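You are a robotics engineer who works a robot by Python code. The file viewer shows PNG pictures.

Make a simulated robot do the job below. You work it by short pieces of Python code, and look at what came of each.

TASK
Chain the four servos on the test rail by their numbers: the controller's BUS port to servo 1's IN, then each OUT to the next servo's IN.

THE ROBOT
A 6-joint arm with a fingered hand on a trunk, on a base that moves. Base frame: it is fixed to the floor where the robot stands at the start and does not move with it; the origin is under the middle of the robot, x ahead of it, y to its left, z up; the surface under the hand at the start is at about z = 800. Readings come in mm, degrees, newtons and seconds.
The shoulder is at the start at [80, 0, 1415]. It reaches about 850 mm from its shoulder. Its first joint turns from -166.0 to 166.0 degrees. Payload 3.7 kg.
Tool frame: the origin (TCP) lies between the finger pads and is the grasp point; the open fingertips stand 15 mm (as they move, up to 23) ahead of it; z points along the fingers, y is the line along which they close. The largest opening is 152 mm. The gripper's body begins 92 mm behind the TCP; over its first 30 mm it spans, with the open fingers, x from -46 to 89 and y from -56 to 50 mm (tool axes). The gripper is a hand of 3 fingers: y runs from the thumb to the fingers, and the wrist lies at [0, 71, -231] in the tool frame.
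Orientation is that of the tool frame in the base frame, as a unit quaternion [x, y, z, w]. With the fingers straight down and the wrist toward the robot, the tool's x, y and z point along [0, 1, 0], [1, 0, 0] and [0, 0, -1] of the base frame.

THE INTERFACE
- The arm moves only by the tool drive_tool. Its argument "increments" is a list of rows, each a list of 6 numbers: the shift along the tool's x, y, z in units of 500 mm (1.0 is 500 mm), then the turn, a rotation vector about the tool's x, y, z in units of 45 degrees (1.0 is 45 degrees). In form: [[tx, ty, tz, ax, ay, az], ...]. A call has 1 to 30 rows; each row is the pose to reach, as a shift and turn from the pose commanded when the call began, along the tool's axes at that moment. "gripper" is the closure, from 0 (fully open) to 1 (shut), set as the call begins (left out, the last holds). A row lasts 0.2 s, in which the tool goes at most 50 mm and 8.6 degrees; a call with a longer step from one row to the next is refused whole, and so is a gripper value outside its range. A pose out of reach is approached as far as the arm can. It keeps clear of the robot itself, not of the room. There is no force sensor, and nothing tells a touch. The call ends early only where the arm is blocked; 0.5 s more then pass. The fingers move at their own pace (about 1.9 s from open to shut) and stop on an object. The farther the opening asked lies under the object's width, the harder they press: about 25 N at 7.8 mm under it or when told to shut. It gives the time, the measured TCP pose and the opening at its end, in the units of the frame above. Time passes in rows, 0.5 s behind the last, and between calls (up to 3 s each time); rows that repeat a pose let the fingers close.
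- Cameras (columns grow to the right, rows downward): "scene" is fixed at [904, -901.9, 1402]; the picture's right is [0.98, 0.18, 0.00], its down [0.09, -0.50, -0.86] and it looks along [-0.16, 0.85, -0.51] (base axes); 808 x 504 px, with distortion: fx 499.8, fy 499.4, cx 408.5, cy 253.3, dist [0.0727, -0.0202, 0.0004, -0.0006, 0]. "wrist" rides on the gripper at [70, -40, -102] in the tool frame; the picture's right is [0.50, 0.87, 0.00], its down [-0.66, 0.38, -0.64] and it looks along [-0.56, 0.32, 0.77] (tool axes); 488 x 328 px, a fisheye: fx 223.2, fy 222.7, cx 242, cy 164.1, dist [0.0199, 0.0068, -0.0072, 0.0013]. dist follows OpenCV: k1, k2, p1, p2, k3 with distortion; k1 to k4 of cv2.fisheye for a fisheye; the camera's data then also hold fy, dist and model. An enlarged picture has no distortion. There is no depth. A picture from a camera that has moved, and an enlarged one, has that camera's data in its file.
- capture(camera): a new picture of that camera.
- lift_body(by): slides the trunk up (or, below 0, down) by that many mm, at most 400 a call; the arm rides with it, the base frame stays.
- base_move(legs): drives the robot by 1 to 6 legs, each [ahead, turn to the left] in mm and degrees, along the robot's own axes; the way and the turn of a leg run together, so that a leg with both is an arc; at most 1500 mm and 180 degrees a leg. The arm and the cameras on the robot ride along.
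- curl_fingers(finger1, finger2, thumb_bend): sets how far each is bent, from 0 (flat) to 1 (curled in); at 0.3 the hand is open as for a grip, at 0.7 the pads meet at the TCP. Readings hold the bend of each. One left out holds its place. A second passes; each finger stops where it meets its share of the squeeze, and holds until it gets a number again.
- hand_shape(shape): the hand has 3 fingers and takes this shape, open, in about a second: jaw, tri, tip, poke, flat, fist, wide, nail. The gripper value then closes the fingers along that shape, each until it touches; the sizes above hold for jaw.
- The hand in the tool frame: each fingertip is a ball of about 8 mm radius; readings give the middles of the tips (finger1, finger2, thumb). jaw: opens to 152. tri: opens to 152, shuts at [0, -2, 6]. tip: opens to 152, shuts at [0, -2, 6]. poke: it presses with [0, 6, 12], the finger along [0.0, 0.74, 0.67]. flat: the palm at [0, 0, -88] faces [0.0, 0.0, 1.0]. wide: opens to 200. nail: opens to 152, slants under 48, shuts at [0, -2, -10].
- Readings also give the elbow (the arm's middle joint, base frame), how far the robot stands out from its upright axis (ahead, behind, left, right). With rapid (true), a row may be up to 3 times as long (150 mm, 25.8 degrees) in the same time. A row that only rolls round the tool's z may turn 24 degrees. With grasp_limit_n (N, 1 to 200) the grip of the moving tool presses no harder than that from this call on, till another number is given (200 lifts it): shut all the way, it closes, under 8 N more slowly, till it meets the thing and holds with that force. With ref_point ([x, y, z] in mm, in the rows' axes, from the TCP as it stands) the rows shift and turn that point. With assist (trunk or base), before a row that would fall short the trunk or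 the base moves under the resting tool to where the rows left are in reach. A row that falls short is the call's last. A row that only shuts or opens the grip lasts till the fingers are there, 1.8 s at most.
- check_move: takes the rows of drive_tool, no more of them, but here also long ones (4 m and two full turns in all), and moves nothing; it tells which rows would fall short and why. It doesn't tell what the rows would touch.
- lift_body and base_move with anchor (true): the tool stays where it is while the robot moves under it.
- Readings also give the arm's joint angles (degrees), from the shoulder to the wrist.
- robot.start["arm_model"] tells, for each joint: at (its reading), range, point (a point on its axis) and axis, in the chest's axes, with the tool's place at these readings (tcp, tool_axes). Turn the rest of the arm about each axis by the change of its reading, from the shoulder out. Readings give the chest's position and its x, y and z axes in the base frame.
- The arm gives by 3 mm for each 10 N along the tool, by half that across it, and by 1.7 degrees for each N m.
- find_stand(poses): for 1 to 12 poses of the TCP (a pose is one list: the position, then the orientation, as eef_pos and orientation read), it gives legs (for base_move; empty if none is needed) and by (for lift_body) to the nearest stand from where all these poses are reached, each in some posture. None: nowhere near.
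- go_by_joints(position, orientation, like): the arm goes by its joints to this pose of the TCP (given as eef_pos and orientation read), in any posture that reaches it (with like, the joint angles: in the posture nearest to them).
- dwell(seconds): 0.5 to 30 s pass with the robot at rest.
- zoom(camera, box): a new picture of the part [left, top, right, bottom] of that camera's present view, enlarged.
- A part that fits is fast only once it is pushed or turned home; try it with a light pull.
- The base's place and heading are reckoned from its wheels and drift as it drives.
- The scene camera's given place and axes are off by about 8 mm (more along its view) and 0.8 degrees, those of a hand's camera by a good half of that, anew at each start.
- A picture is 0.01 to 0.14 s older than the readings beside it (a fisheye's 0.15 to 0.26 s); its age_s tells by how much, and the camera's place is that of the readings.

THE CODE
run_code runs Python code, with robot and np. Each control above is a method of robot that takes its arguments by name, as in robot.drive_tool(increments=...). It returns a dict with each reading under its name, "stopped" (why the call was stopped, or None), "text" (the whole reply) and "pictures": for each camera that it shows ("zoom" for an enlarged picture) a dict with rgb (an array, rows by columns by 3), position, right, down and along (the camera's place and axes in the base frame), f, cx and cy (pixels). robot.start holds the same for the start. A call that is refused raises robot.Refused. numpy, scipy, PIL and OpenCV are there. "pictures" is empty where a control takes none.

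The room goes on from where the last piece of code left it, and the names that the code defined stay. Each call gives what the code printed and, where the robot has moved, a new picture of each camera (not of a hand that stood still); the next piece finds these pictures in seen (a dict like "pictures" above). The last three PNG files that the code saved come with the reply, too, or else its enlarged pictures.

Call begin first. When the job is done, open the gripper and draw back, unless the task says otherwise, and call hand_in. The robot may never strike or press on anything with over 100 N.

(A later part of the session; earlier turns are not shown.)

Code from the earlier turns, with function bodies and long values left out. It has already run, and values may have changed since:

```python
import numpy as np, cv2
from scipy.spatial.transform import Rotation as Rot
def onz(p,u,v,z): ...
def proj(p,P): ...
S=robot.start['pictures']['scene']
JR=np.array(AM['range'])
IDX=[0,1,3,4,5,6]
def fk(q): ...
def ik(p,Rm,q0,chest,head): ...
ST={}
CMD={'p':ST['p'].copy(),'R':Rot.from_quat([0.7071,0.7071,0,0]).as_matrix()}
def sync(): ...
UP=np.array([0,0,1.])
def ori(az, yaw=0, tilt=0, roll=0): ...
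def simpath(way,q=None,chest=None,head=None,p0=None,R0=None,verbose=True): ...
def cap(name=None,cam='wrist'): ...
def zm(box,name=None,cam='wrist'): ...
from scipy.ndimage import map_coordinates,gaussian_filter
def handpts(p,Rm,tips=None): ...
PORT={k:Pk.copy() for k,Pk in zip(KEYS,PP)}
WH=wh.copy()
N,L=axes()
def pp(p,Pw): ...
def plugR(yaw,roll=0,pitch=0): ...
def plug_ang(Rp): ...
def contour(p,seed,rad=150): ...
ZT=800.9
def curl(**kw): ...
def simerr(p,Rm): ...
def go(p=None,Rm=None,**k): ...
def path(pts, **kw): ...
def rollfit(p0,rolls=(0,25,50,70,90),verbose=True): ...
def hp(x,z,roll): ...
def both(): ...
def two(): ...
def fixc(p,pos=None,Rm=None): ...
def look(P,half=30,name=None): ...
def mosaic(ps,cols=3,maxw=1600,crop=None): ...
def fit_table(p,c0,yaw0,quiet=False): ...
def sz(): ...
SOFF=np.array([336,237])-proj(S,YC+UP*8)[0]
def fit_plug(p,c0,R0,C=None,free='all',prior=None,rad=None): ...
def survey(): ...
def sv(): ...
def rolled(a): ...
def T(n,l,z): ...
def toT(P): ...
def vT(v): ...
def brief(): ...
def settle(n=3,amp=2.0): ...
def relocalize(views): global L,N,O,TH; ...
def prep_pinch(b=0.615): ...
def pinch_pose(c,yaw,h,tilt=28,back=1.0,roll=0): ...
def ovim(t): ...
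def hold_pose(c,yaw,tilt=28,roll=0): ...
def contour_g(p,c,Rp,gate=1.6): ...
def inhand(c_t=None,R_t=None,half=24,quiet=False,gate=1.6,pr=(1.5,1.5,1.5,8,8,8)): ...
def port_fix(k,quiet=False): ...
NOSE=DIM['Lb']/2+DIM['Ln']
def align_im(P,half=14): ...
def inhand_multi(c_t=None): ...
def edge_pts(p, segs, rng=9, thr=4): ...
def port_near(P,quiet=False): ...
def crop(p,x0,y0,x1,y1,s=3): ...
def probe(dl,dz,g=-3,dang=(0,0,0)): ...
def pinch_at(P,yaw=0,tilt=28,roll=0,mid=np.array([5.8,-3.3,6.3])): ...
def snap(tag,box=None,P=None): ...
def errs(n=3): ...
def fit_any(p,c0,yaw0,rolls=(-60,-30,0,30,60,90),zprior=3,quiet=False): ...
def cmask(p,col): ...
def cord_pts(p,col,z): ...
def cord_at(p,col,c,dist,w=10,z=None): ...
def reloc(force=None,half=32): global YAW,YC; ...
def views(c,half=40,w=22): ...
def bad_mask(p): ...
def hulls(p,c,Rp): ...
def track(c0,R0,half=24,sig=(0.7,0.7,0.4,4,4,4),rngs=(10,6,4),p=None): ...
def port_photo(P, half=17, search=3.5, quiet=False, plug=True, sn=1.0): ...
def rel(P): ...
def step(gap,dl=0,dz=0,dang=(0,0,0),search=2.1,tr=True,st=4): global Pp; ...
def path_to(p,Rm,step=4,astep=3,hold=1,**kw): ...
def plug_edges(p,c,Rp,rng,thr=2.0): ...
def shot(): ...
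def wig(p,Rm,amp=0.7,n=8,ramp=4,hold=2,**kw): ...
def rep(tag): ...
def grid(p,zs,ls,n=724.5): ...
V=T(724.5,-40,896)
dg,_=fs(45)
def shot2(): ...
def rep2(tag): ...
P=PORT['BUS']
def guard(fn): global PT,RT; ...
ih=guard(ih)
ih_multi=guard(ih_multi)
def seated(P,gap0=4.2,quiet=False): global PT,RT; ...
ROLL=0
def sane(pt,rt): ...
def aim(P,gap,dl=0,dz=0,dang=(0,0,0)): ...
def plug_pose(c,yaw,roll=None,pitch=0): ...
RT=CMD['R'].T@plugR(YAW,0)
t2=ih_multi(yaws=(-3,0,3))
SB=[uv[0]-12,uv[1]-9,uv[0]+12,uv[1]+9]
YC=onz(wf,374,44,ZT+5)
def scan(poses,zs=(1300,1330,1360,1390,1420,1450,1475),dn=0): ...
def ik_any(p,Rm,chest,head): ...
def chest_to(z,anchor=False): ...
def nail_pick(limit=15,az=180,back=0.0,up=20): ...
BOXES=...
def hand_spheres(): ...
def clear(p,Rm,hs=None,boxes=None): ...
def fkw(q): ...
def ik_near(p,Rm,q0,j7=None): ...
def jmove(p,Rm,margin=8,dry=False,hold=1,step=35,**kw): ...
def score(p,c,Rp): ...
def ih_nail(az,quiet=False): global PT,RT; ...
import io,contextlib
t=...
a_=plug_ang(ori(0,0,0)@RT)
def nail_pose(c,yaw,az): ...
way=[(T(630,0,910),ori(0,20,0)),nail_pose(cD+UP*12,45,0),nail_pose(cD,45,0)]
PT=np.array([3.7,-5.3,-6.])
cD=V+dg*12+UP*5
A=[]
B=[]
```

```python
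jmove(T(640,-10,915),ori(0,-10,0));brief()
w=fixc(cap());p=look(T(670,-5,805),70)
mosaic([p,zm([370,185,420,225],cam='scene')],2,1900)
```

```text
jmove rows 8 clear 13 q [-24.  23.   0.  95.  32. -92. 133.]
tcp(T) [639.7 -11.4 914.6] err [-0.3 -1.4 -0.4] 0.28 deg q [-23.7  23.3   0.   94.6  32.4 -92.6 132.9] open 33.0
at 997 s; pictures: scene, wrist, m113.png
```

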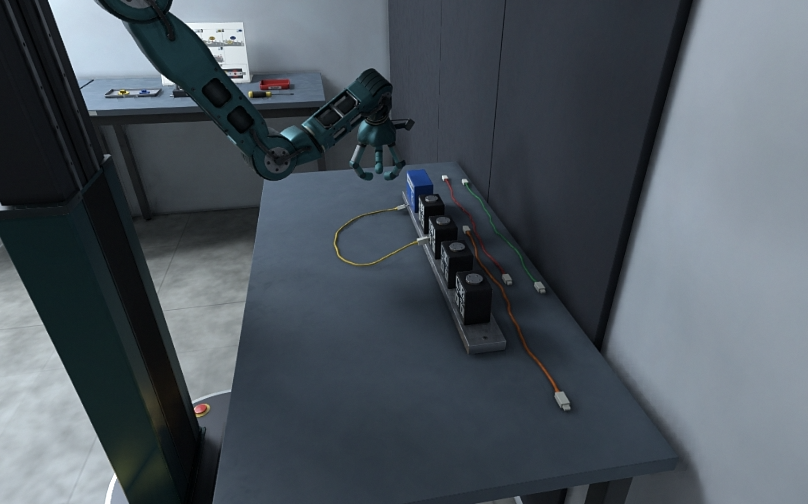

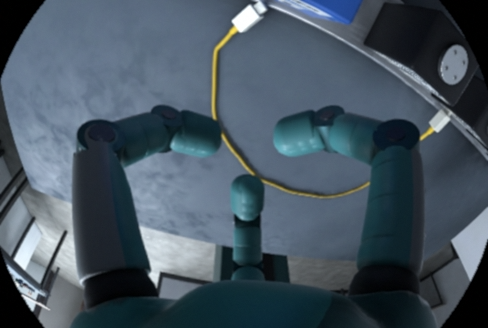

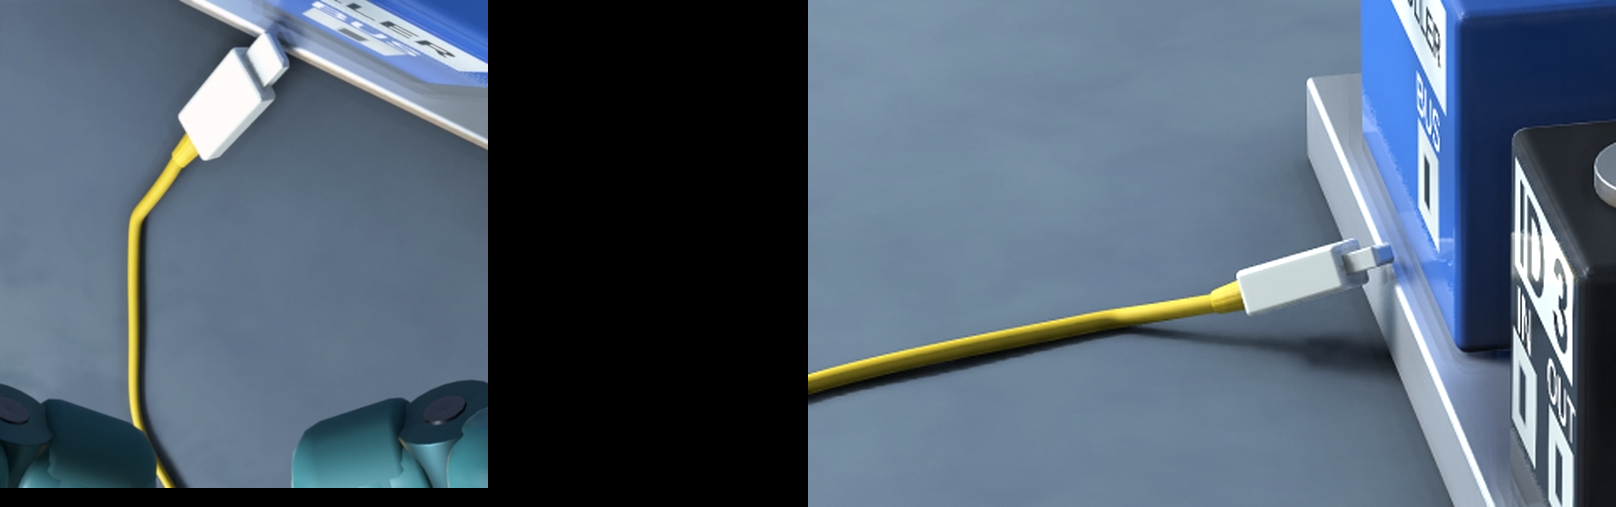

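```python
c0=onz(p,228,108,817);print(toT(c0))
p2=look(c0,28);res=[]
for ro in (-20,0,20):
    for pt in (10,25):
        C=contour(p2,pp(p2,c0[None])[0],20*p2['f']/np.linalg.norm(c0-p2['position']))
        c,Rp,info=fit_plug(p2,c0,plugR(-18,ro,pt),C=C,prior=[20,20,10,60,60,60])
        _,c,Rp,info=track(c,Rp,p=p2,rngs=(8,5,3),sig=(1,1,2,5,5,5));res.append((score(p2,c,Rp),c,Rp,info));print(toT(c),plug_ang(Rp),res[-1][0])
sc,cY,RY,info=max(res,key=lambda r:r[0])
mosaic([ovim((p2,cY,RY,info))],1)
scan([pinch_at(cY+UP*30-N*20,-18,43),pinch_at(cY,-18,43),pinch_at(PORT['BUS']-N*80,0,25),pinch_at(PORT['BUS']-N*14,0,25)])
```

```text
[701.77  10.06 817.  ]
[701.45  11.03 815.43] [-26.43 -19.94  29.73] 178.41877126534217
[701.45  11.03 815.37] [-26.43 -20.02  29.67] 178.122370030644
[700.48  11.52 812.24] [-26.76  17.94  24.92] 133.16930643550842
[700.52  11.3  808.46] [-26.61  24.31  25.17] 127.00723070073732
[700.59  11.31 809.11] [-26.68  23.1   25.02] 129.8108645682455
[700.15  11.45 807.79] [-26.54  43.52  -2.74] 143.10245554562164
1300 [None, (52, -112, 10), None, None]
1330 [None, (42, -105, 15), None, (60, -114, -24)]
1360 [(50, -109, 14), (23, -93, 21), None, (52, -108, -20)]
1390 [(37, -101, 19), None, (66, -112, -17), (42, -101, -16)]
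1420 [None, None, (58, -106, -13), (24, -89, -10)]
1450 [None, None, (47, -98, -9), None]
1475 [None, None, (33, -90, -5), None]
at 997 s; pictures: m114.png
```

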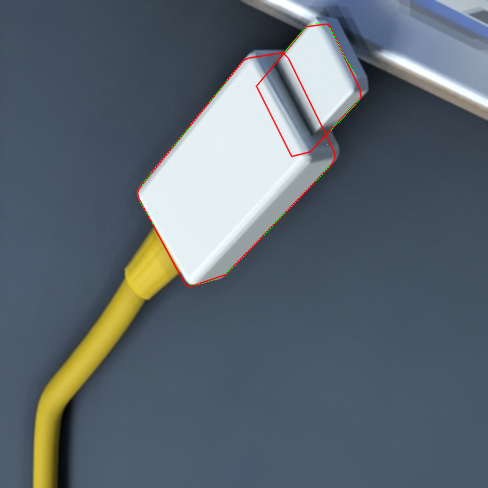

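```python
go(CMD['p']-N*30+UP*10,quiet=True,grasp_limit_n=25)
prep_pinch(0.615)
MW=np.array([7.4,-4.3,6.3])
Pg=cY-RY[:,0]*4
pg,Rg=pinch_at(Pg,-20,43,-8,mid=MW)
zt=Rg[:,2]
print(clear(pg,Rg,boxes=BOXES[:4]),handpts(pg,Rg))
jmove(pg-zt*55,Rg,hold=2);brief()
settle(3)
p2=look(cY,28);res=[]
for ro in (-25,-10,5):
    for pt in (18,30):
        _,c,Rp,info=track(cY,plugR(-26,ro,pt),p=p2,rngs=(14,8,4),sig=(2,2,1,8,8,8));res.append((score(p2,c,Rp),c,Rp,info))
sc,c,Rp,info=max(res,key=lambda r:r[0]);print(toT(c),plug_ang(Rp),sc)
mosaic([ovim((p2,c,Rp,info)),ovim((p2,cY,RY,None))],2)
```

```text
tips [[21.7, 12.5, 6.0], [-93.1, 54.7, -8.7], [0.2, -24.6, 6.0]] [0.61, 0.09, 0.62]
-4.1021096806119886 [[702.64  33.51 807.95]
 [773.41  -0.46 902.9 ]
 [688.17  -6.4  813.97]
 [580.97  60.15 843.16]
 [644.93  43.56 890.42]]
jmove rows 26 clear -9 q [ -51.   49.    0.   24.  -30. -108.   23.]
Traceback (most recent call last):
  File "code179", line 8, in <module>
    jmove(pg-zt*55,Rg,hold=2);brief()
    ~~~~~^^^^^^^^^^^^^^^^^^^^
  File "code174", line 31, in jmove
    if min(cl)<lim: raise RuntimeError('too close %.1f'%min(cl))
                    ^^^^^^^^^^^^^^^^^^^^^^^^^^^^^^^^^^^^^^^^^^^^
RuntimeError: too close -8.8
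at 1001 s; pictures: scene, wrist
```

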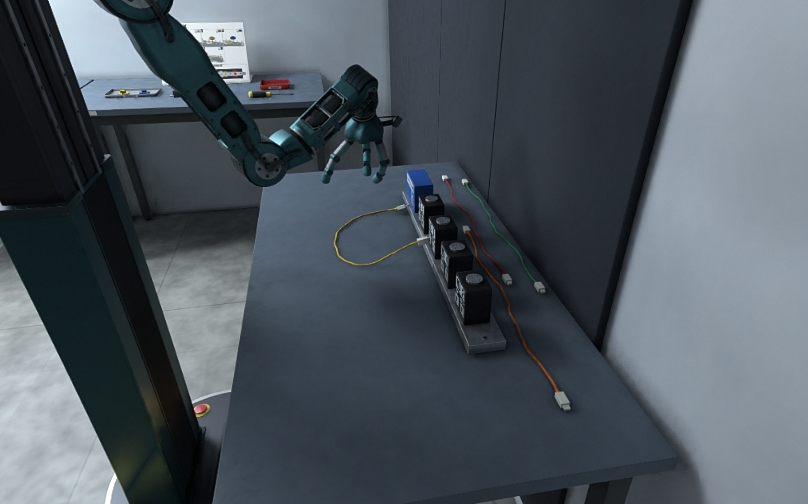

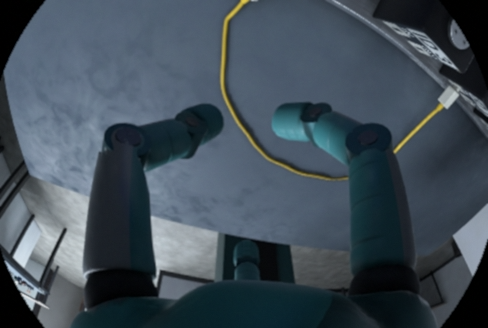

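```python
Pg=cY-RY[:,0]*2.5
pg,Rg=pinch_at(Pg,-20,42,0,mid=MW);zt=Rg[:,2]
print(clear(pg,Rg,boxes=BOXES[:4]))
jmove(T(560,0,880),ori(70,10,15))
jmove(pg-zt*50,Rg,hold=2);brief()
settle(3)
p2=look(cY,28);res=[]
for ro in (-25,-10,5):
    for pt in (18,30):
        _,c,Rp,info=track(cY,plugR(-26,ro,pt),p=p2,rngs=(14,8,4),sig=(2,2,1,8,8,8));res.append((score(p2,c,Rp),c,Rp,info))
sc,c,Rp,info=max(res,key=lambda r:r[0]);print(toT(c),plug_ang(Rp),sc)
mosaic([ovim((p2,c,Rp,info)),ovim((p2,cY,RY,None))],2)
```

```text
-3.682937030812809
Traceback (most recent call last):
  File "code180", line 4, in <module>
    jmove(T(560,0,880),ori(70,10,15))
    ~~~~~^^^^^^^^^^^^^^^^^^^^^^^^^^^^
  File "code174", line 24, in jmove
    if q1 is None: raise RuntimeError('no IK')
                   ^^^^^^^^^^^^^^^^^^^^^^^^^^^
RuntimeError: no IK
at 1001 s; pictures: none, as the robot has not moved
```

```python
def hand_spheres():
    tp=np.array(ST['r']['fingertips']);out=[]
    for t in tp:
        r=np.hypot(*t[:2]);d=np.array([t[0],t[1],0])/max(r,1e-6);out.append((t,10))
        if t[2]<-3 and r<60: dj=t+d*24+[0,0,-2];kn=d*(62+0.25*max(r-14,0))+[0,0,-38]
        else: kn=d*(54+0.26*max(r-14,0))+[0,0,-34-0.15*max(r-14,0)];dj=(kn+t)/2+[0,0,2]
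        out+=[(dj,11),(kn,12),((kn+d*38+[0,0,-85])/2,12)]
    out+=[(np.array([0,0,-115.]),52),(np.array([70,-40,-108.]),22),(np.array([0,71,-231.]),55)]
    return np.array([o[0] for o in out]),np.array([o[1] for o in out])
def jmove(p,Rm,margin=10,hold=1,step=35,**kw):
    q0=ik_near(CMD['p'],CMD['R'],ST['q']);q0=ST['q'] if q0 is None else q0;q1=ik_near(p,Rm,q0)
    if q1 is None: raise RuntimeError('no IK')
    hs=hand_spheres();lim=min(margin,clear(CMD['p'],CMD['R'],hs)-0.5,clear(p,Rm,hs)-0.5);rng=np.random.default_rng(0)
    def curve(d): return lambda s:q0+(q1-q0)*s+d*4*s*(1-s)
    ok=None
    for tr in range(300):
        d=np.zeros(7) if tr==0 else rng.normal(size=7)*np.array([1,1,0,2,1,1,0])*(1+tr/40);cv=curve(d)
        Q=[cv(s) for s in np.linspace(0,1,21)]
        if any((q[IDX]<JR[IDX,0]-.1).any() or (q[IDX]>JR[IDX,1]+.1).any() or q[3]<min(20,q0[3],q1[3])-.1 for q in Q):continue
        F=[fkw(q) for q in Q];cl=min(clear(f[0],f[1],hs) for f in F[1:-1])
        if cl>=lim: ok=cv;break
    if ok is None: raise RuntimeError('no clear path')
    Ln=max(np.linalg.norm(F[k+1][0]-F[k][0]) for k in range(20))*20;An=max(np.degrees(Rot.from_matrix(F[k][1].T@F[k+1][1]).magnitude()) for k in range(20))*20
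    n=int(max(2,Ln/step+1,An/7+1));d0=CMD['p']-F[0][0]
    pts=[(lambda f:(f[0]+d0*(1-k/n),f[1]))(fkw(ok(k/n))) for k in range(1,n)]+[(np.array(p,float),Rm)]*(1+hold)
    print('jmove rows',n,'try',tr,'clear %.0f'%cl,'q',np.round(q1))
    for i in range(0,len(pts),20):
        path(pts[i:i+20],**kw)
        if np.linalg.norm(ST['p']-CMD['p'])>8: brief();sync();raise RuntimeError('off')
print(clear(pg,Rg,boxes=BOXES[:4]),clear(pg-zt*50,Rg))
jmove(pg-zt*50,Rg,hold=2);brief()
settle(3)
p2=look(cY,28);res=[]
for ro in (-25,-10,5):
    for pt in (18,30):
        _,c,Rp,info=track(cY,plugR(-26,ro,pt),p=p2,rngs=(14,8,4),sig=(2,2,1,8,8,8));res.append((score(p2,c,Rp),c,Rp,info))
sc,c,Rp,info=max(res,key=lambda r:r[0]);print(toT(c),plug_ang(Rp),sc)
mosaic([ovim((p2,c,Rp,info)),ovim((p2,cY,RY,None))],2)
```

```text
-3.682937030812809 17.486941512840765
jmove rows 22 try 15 clear 12 q [ -49.   37.    0.   51.  -30. -113.   16.]
tcp(T) [669.42  22.53 863.3 ] err [-0.67 -0.2   1.54] 0.30 deg q [ -48.9   36.5    0.    52.   -29.5 -113.7   16. ] open 28.7
bias [-0.5  -0.75  1.07] [ 0.05  0.26 -0.24]
[701.81   9.19 816.85] [-27.12 -19.63  22.61] 182.04046641569818
at 1009 s; pictures: scene, wrist, m115.png
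```

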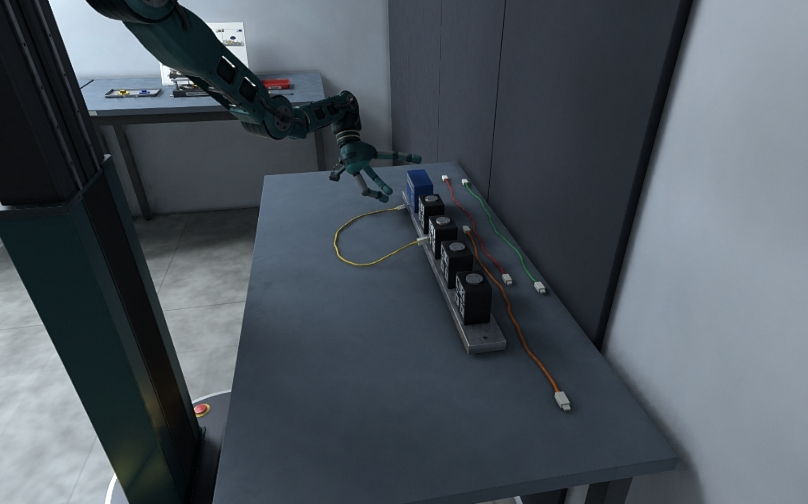

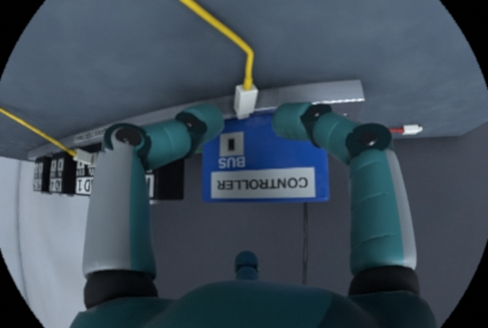

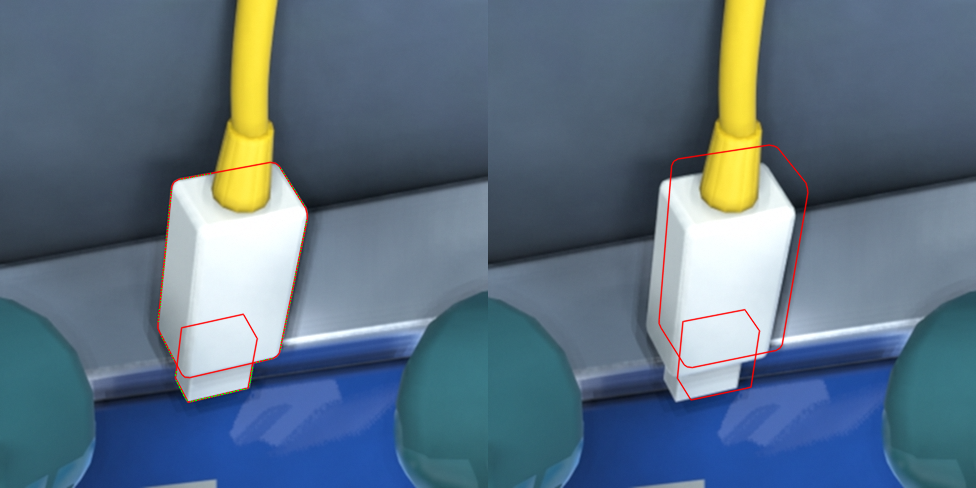

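```python
cY,RY=c,Rp
Pg=cY-RY[:,0]*3.5
pg,Rg=pinch_at(Pg,-22,42,0,mid=MW);zt=Rg[:,2]
X,r_=hand_spheres();Y=toT(pg+X@Rg.T)
for y,rr in zip(Y[:12],r_):print(np.round(y),rr,end='; ')
print(simerr(pg,Rg))
uv=proj(S,cY)[0]+SOFF;SB=[uv[0]-12,uv[1]-9,uv[0]+12,uv[1]+9]
A=[];B=[];PT=(cY-pg)@Rg
go(pg-zt*14,Rg,step=10,hold=1,quiet=True);path_to(pg,Rg,step=4,hold=2);rep2('in')
curl(finger1=0.65,thumb_bend=0.65);curl(finger1=0.662,thumb_bend=0.662);rep2('touch')
curl(finger1=0.672,thumb_bend=0.672);rep2('grip')
path_to(pg-N*10+UP*12,Rg,step=4,hold=2);rep2('up')
mosaic(A+B,4,1900)
```

```text
[704.  32. 813.] 10; [692.  52. 822.] 11; [678.  72. 833.] 12; [663.  70. 855.] 12; [771. -19. 912.] 10; [749. -10. 913.] 11; [726.  -0. 916.] 12; [700.  10. 915.] 12; [688.  -8. 813.] 10; [666. -14. 822.] 11; [641. -19. 833.] 12; [632.  -6. 855.] 12; (0.42377265933661085, array([-45.56,  50.88,   0.  ,  13.51, -27.77, -91.64,  26.42]))
in [ 1.06 -0.45 -0.81] [21.7, 12.5, 6.0] [0.2, -24.6, 6.0]
tips [[14.6, 9.0, 6.3], [-98.8, 56.7, -13.8], [-0.7, -17.0, 7.6]] [0.65, 0.0, 0.65]
tips [[13.6, 8.1, 6.5], [-98.8, 56.7, -13.8], [0.0, -15.2, 5.7]] [0.65, 0.0, 0.66]
touch [ 0.94 -0.19 -0.71] [13.6, 8.1, 6.5] [0.0, -15.2, 5.7]
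tips [[13.6, 8.0, 6.7], [-98.8, 56.7, -13.8], [0.0, -15.2, 5.7]] [0.66, 0.0, 0.66]
grip [ 0.91 -0.28 -0.71] [13.6, 8.0, 6.7] [0.0, -15.2, 5.7]
up [ 0.01 -0.98 -1.61] [13.8, 7.8, 8.1] [-0.1, -17.0, 8.2]
at 1016 s; pictures: scene, wrist, m116.png
```

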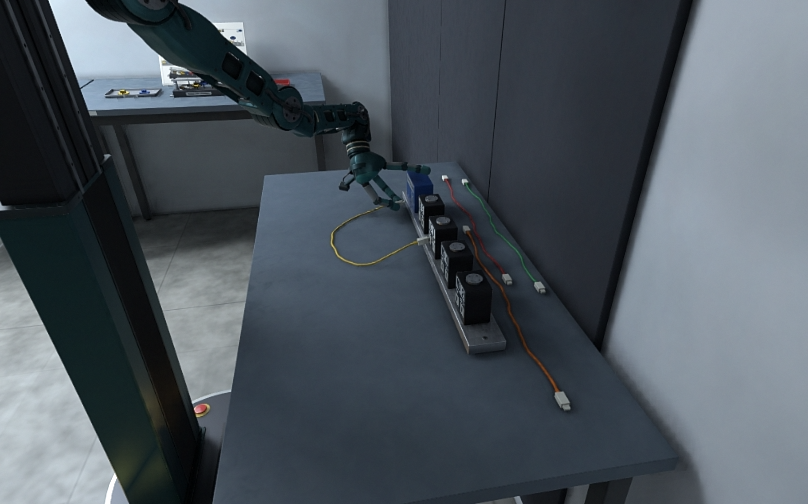

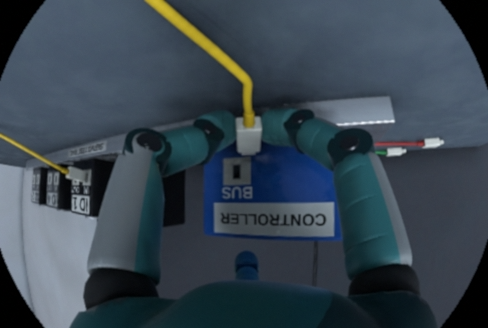

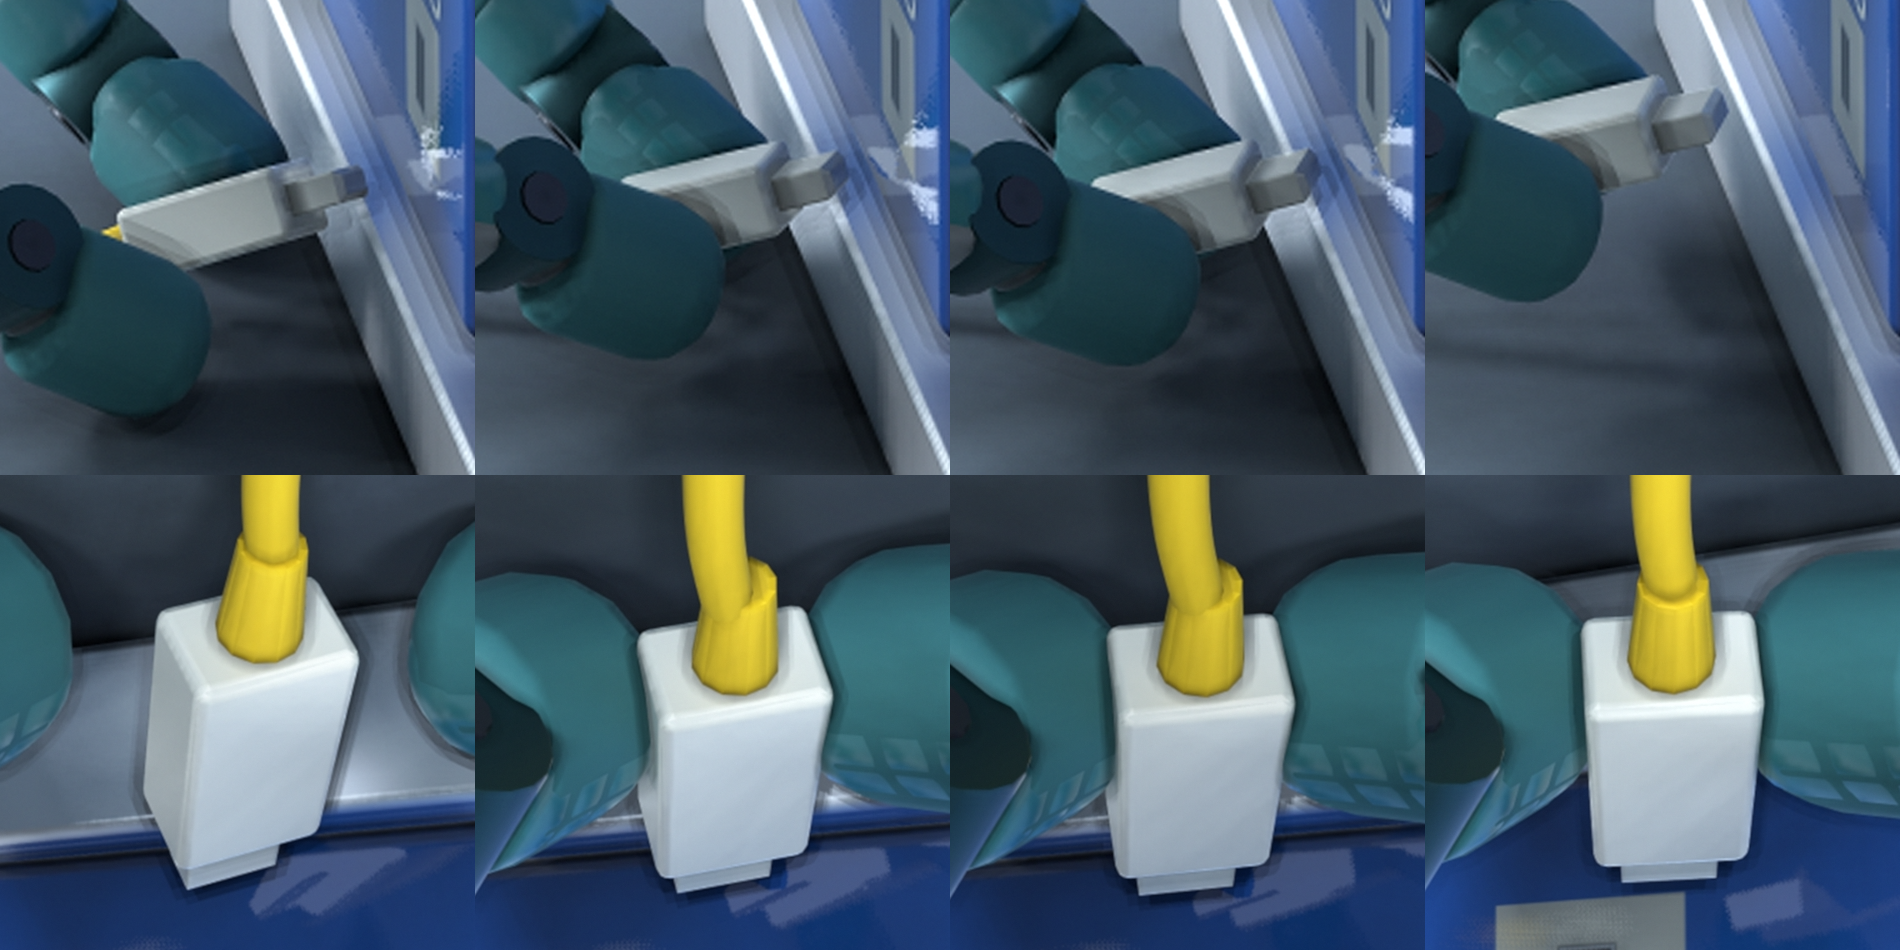

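```python
PT=np.array([5.,-3.,8.]);RT=ori(150,0,27).T@plugR(0,0)
t=ih_multi(yaws=(-4,0,4),pitches=(-5,0,5),rolls=(-4,2))
go(CMD['p']-N*25,step=10,quiet=True)
chest_to(1400)
P=PORT['BUS']
go(*aim(P,75,dz=-6),step=12,astep=4,hold=2);settle(3)
t=ih_multi(yaws=(-3,0,3),pitches=(-3,3));t2=ih(sig=(0.7,0.7,2,4,4,4));t2=ih(sig=(0.7,0.7,2,4,4,4))
mosaic([ovim(t),ovim(t2)],2)
```

```text
few edges
Traceback (most recent call last):
  File "code183", line 2, in <module>
    t=ih_multi(yaws=(-4,0,4),pitches=(-5,0,5),rolls=(-4,2))
  File "code153", line 12, in w
    o=PT.copy(),RT.copy();t=fn(*a,**k)
                            ~~^^^^^^^^
  File "code141", line 10, in ih_multi
    _,c,Rp,info=track(c0,Rr,p=p,rngs=(8,5,3),sig=(0.7,0.7,0.3,4,4,4))
                ~~~~~^^^^^^^^^^^^^^^^^^^^^^^^^^^^^^^^^^^^^^^^^^^^^^^^
  File "code138", line 47, in track
    c,Rp=mk(x);r=abs(((pp(p,c+X@Rp.T)-U)*Nn).sum(1))*mmpx
                              ^
UnboundLocalError: cannot access local variable 'X' where it is not associated with a value
at 1016 s; pictures: 1769_zoom.png
```

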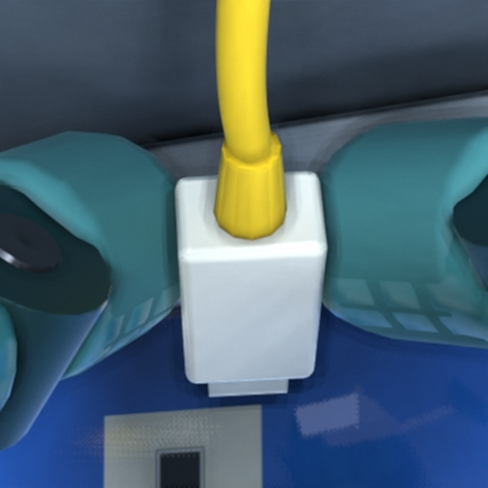

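```python
def coarse(p,c0,R0,rad=5,yaws=(0,),pitches=(0,),rolls=(0,),top=4):
    im=p['rgb'].astype(float);wh=gaussian_filter(np.clip(im.min(2)-1.0*(im.max(2)-im.min(2)),0,None),1.2)
    vd=c0-p['position'];ppm=p['f']/np.linalg.norm(vd);vd/=np.linalg.norm(vd);f=R0[:,0];s=np.cross(UP,f);s/=np.linalg.norm(s);res=[]
    sh=np.array([(a,b) for a in np.arange(-rad,rad+.01,.4) for b in np.arange(-rad,rad+.01,.4)])
    for y in yaws:
        for pt in pitches:
            for ro in rolls:
                Rr=Rot.from_rotvec(np.radians(UP*y-s*pt+f*ro)).as_matrix()@R0;H=hulls(p,c0,Rr);U=[];Nn=[]
                for i,(q,_) in enumerate(H):
                    cen=q.mean(0);o=H[1-i][0].astype(np.float32)
                    for j in range(len(q)):
                        a,b=q[j],q[(j+1)%len(q)];Ln=np.linalg.norm(b-a)
                        if Ln<8:continue
                        nr=np.array([(b-a)[1],-(b-a)[0]])/Ln;nr*=np.sign(nr@(a-cen))
                        for t in np.arange(2,Ln,6)/Ln:
                            u=a+t*(b-a)
                            if cv2.pointPolygonTest(o,(float(u[0]),float(u[1])),True)<-2:U.append(u);Nn.append(nr)
                U=np.array(U);Nn=np.array(Nn);Z=U[None]+sh[:,None]*ppm
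                g_=lambda W:map_coordinates(wh,[W[...,1],W[...,0]],order=1,mode='nearest')
                sc=np.clip(g_(Z-4*Nn)-g_(Z+4*Nn),-10,50).sum(1);k=sc.argmax()
                res.append((sc[k],c0+p['right']*sh[k,0]+p['down']*sh[k,1],Rr))
    return sorted(res,key=lambda r:-r[0])[:top]
def fit_edges(p,c0,R0,rad=5,yaws=(-6,-3,0,3,6),pitches=(-6,0,6),rolls=(-6,0,6),sd=0.5):
    res=[]
    for _,c,Rr in coarse(p,c0,R0,rad,yaws,pitches,rolls):
        try:_,c,Rp,info=track(c,Rr,p=p,rngs=(7,5,3),sig=(0.7,0.7,sd,4,4,4))
        except Exception:continue
        res.append((score(p,c,Rp),c,Rp,info))
    sc,c,Rp,info=max(res,key=lambda r:r[0]);info['score']=sc;return p,c,Rp,info
def _ih_any(quiet=False,half=26,**k):
    global PT,RT
    c0=CMD['p']+CMD['R']@PT;t=fit_edges(look(c0,half),c0,CMD['R']@RT,**k);p,c,Rp,info=t
    PT=(c-CMD['p'])@CMD['R'];RT=CMD['R'].T@Rp
    if not quiet:print('in hand',PT,'ang',plug_ang(Rp),'rel',plug_ang(ori(150,0,0)@RT),'score %.0f'%info['score'],info['med'])
    return t
ih_any=guard(_ih_any)
t=ih_any(sd=1.5)
go(CMD['p']-N*25,step=10,quiet=True)
chest_to(1400)
P=PORT['BUS']
go(*aim(P,75,dz=-6),step=12,astep=4,hold=2);settle(3)
t1=ih_any(sd=1.5);t2=ih(sig=(0.7,0.7,2,4,4,4))
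mosaic([ovim(t),ovim(t2)],2)
```

```text
in hand [ 3.24 -1.43  6.25] ang [-21.52  -3.19  18.23] rel [  0.5   -2.84 -23.77] score 106 0.011
tcp(T) [667.09   9.92 885.8 ] err [0. 0. 0.] 0.00 deg q [ -48.2   35.5    0.    48.6  -28.4 -110.4   19.2] open 10.7
chest [ 250.7 -167.4 1401. ]
tcp(T) [630.84 -13.21 847.2 ] err [ 0.44 -1.24 -0.01] 0.41 deg q [ -41.7   23.     0.    69.3  -25.1 -111.5  -15.7] open 10.7
bias [-0.36 -0.82  0.24] [-0.12 -0.43 -0.12]
in hand [ 2.07 -1.01  7.95] ang [0.9  5.94 1.33] rel [  1.64   3.83 -22.84] score 99 0.011
in hand [ 1.9  -0.93  8.28] ang [0.8  5.86 1.36] med 0.011 127 dx [ 0.02  0.03  0.38 -0.06 -0.06 -0.09]
at 1022 s; pictures: scene, wrist, m117.png
```

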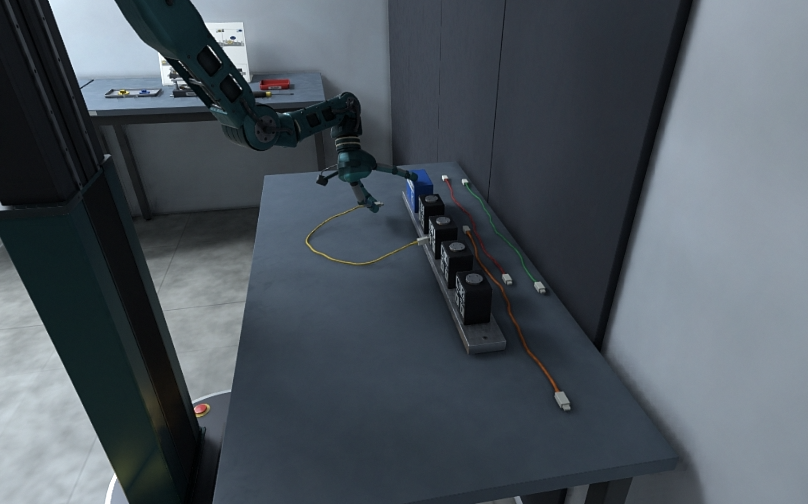

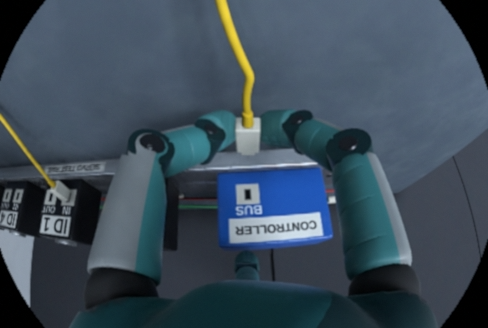

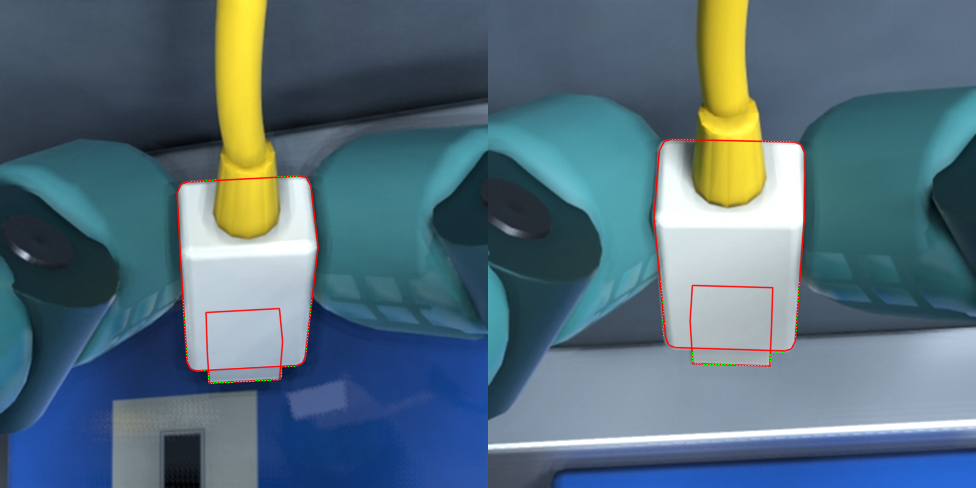

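```python
go(*aim(P,30),step=10,hold=2,quiet=True)
Pp=port_photo(P,search=4,sn=2);t=ih_any(sd=0.2,rad=2,yaws=(-2,0,2),pitches=(-2,0,2),rolls=(-3,0,3))
Ps=[]
for gap in (14,7,3.5,1.5):
    path_to(*aim(Pp,gap),step=4,hold=2)
    Pp=port_photo(Pp,search=2.1,sn=0.25,quiet=True);print(gap,rel(Pp),toT(Pp),vT(ST['p']-CMD['p']));Ps.append(Pp)
a0=align_im(Pp,15);Pp=np.mean(Ps[1:],0)
uv=proj(S,Pp)[0]+SOFF;SB=[uv[0]-9,uv[1]-9,uv[0]+9,uv[1]+9];A=[];B=[]
for g_ in (-0.5,-2,-3.5):
    wig(*aim(Pp,g_),amp=0.5,n=8,ramp=7);rep(g_)
mosaic([ovim(t)[:480,:480]]+A+[a0[:480,:480]]+B,4,1900)
```

```text
port offset [ 1.07 -0.99  0.09] corr 0.92 96 med px 0.34
in hand [ 1.92 -0.97  8.17] ang [-0.71 -0.85  0.73] rel [  0.73   2.55 -22.12] score 90 0.013
14 [-13.76   0.66   1.77] [725.33 -12.85 844.42] [ 0.65  2.26 -0.86]
7 [-7.49 -1.47 -0.86] [725.82 -11.38 845.28] [-0.84  0.22  0.21]
3.5 [-2.97  0.43  0.69] [725.29 -11.81 844.59] [0.4  0.05 0.55]
1.5 [-2.47 -0.04 -0.8 ] [726.26 -11.78 845.39] [-0.04 -0.46  0.34]
-0.5 [-0.86  0.13  1.84] [13.2, 7.8, 6.0] [0.9, -15.6, 8.4]
-2 [-0.86  0.94  0.44] [13.2, 7.8, 6.0] [0.9, -15.6, 8.4]
-3.5 [-1.93  0.66 -0.06] [13.2, 7.8, 6.0] [0.9, -15.6, 8.4]
at 1034 s; pictures: scene, wrist, m118.png
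```

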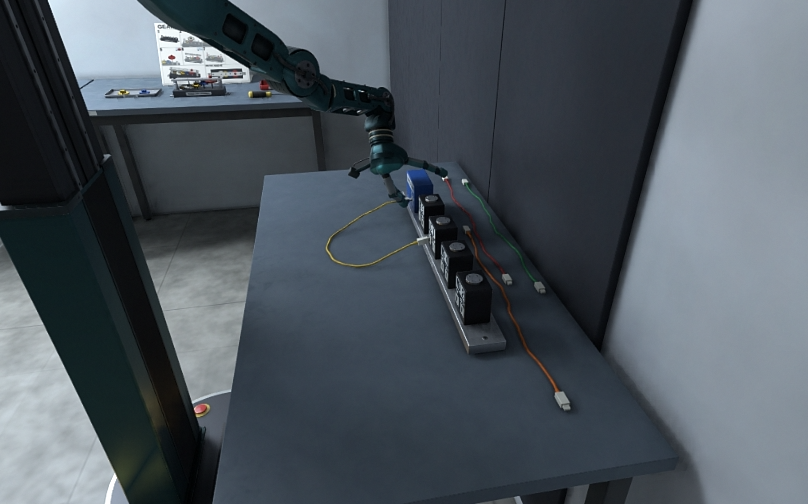

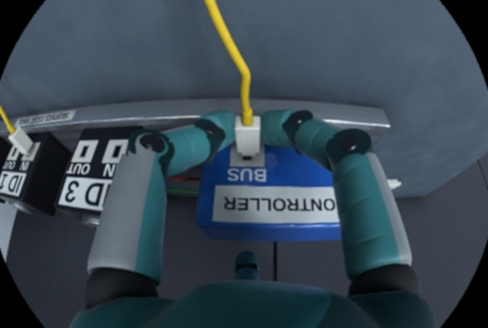

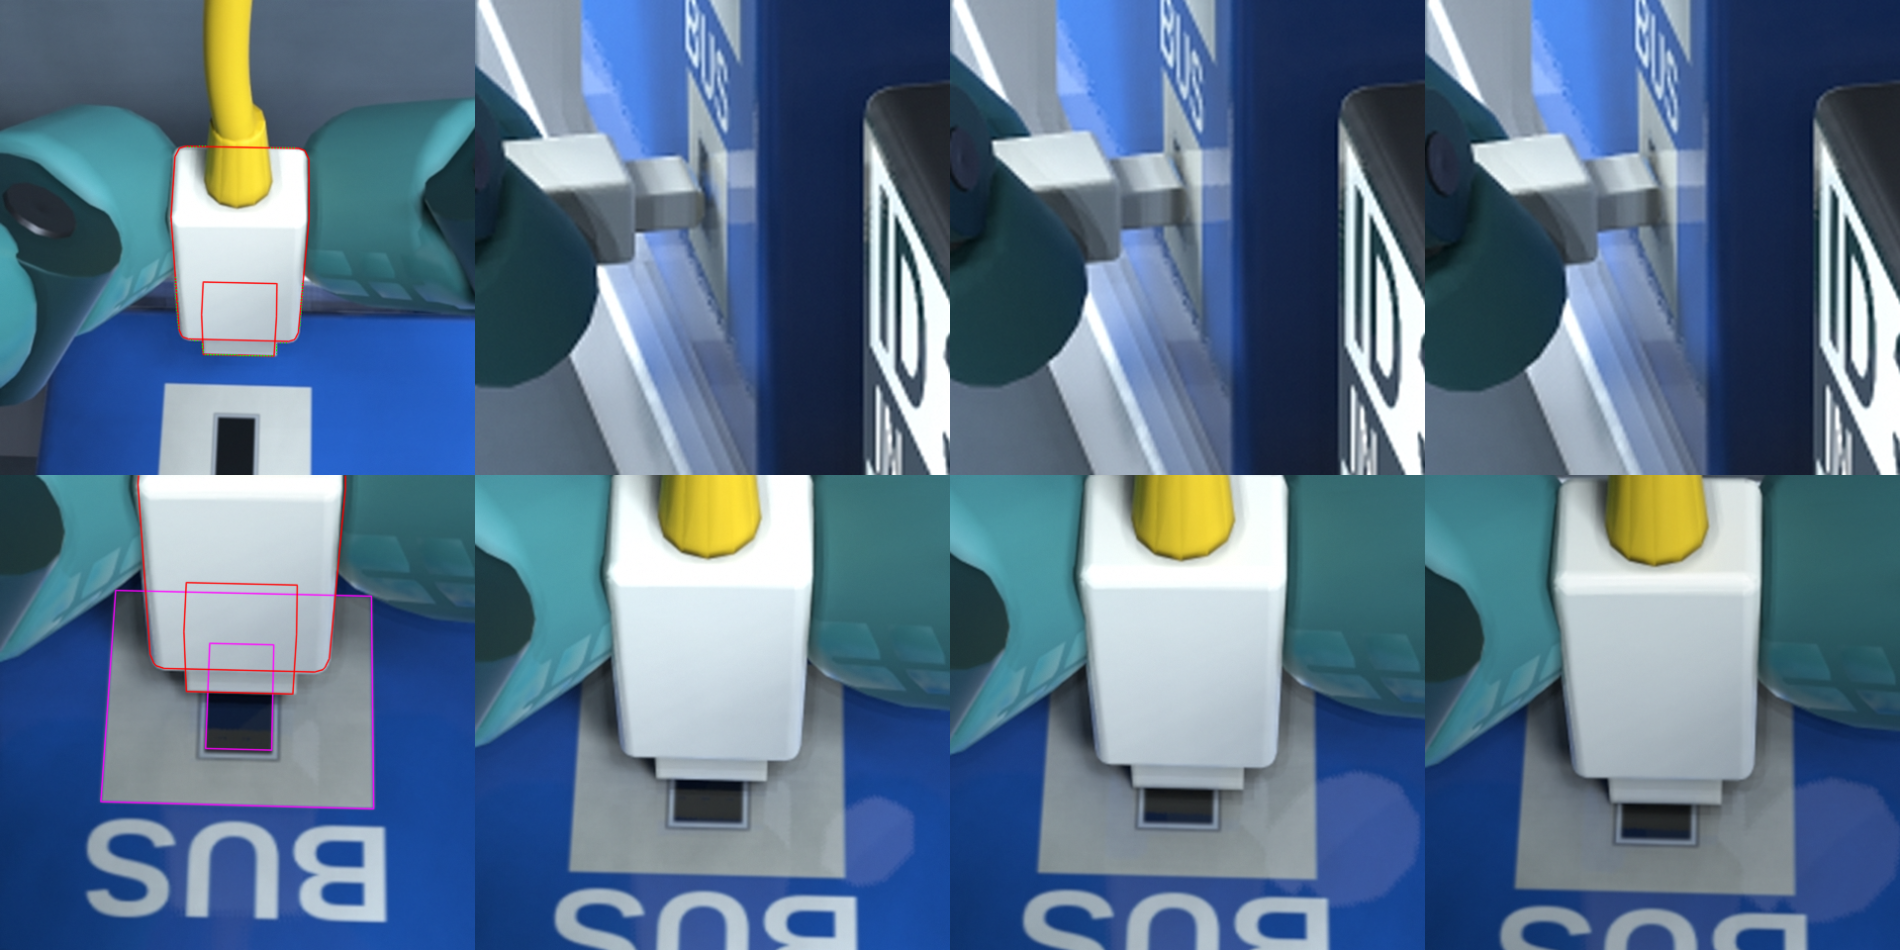

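```python
import time, inspect
print(Pp, toT(Pp), ROLL, PT)
```

```text
[685.03 254.57 845.09] [725.79 -11.66 845.09] 0 [ 1.92 -0.97  8.17]
at 1034 s; pictures: none, as the robot has not moved
```

```python
print(SB)
A=[];B=[];rep('now')
from PIL import Image
Image.fromarray(A[0]).save('a.png');Image.fromarray(B[0]).save('b.png')
r=robot.capture(camera='scene');Image.fromarray(r['pictures']['scene']['rgb']).save('c.png')
```

```text
[np.float64(406.2389702892724), np.float64(191.80005845034196), np.float64(424.2389702892724), np.float64(209.80005845034196)]
now [-1.93  0.66 -0.06] [13.2, 7.8, 6.0] [0.9, -15.6, 8.4]
at 1034 s; pictures: a.png, b.png, c.png
```

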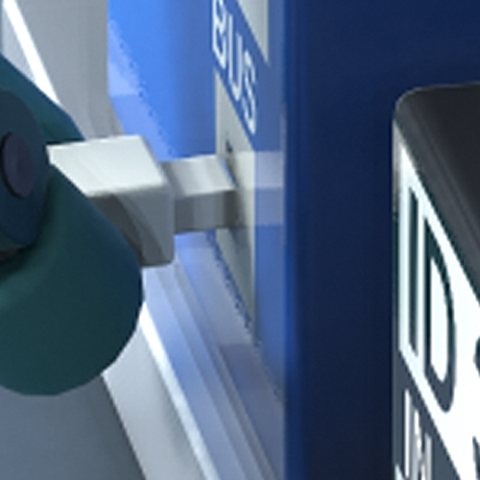

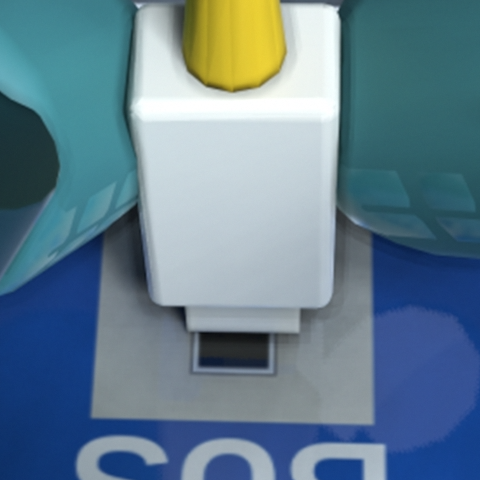

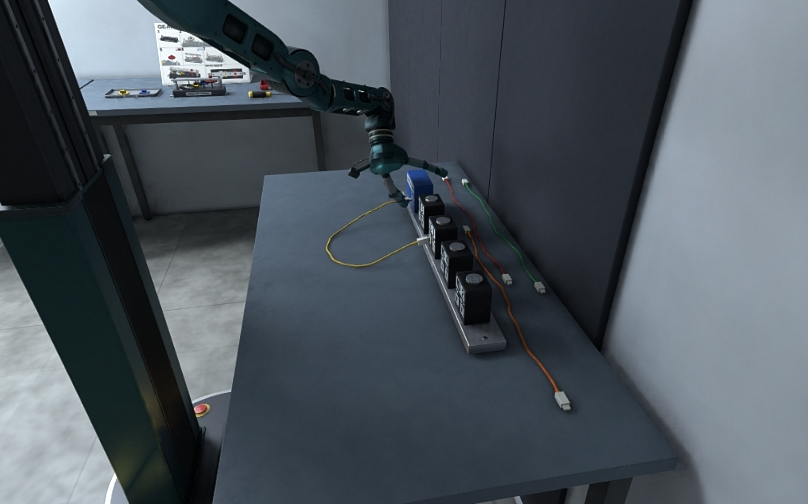

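```python
print(WH, NOSE, rel(Pp))
A=[];B=[]
def peck(dl,dz,g=-3.5,dang=(0,0,0)):
    p,Rm=aim(Pp,1.0,dl,dz,dang);cur=rel(Pp)
    p0=CMD['p']-N*(cur[0]+1.0)
    p1,_=aim(Pp,g,dl,dz,dang)
    path([(p0,CMD['R']),(p,Rm),(p,Rm),((p+p1)/2,Rm),(p1,Rm),(p1,Rm)])
    rep('dl %.1f dz %.1f'%(dl,dz))
for dl,dz in [(0,0.7),(0,1.4),(0,-0.7)]:
    peck(dl,dz)
mosaic(A+B,cols=3)
```

```text
[11.16 10.37] 19.8 [ 3.5 -0.   0. ]
dl 0.0 dz 0.7 [-2.18  0.87  0.04] [13.2, 7.8, 6.0] [0.9, -15.6, 8.4]
dl 0.0 dz 1.4 [-2.29  0.59  0.04] [13.2, 7.8, 6.0] [0.9, -15.6, 8.4]
dl 0.0 dz -0.7 [-1.72 -0.17 -0.36] [13.2, 7.8, 6.0] [0.9, -15.6, 8.4]
at 1038 s; pictures: scene, wrist, m119.png
```

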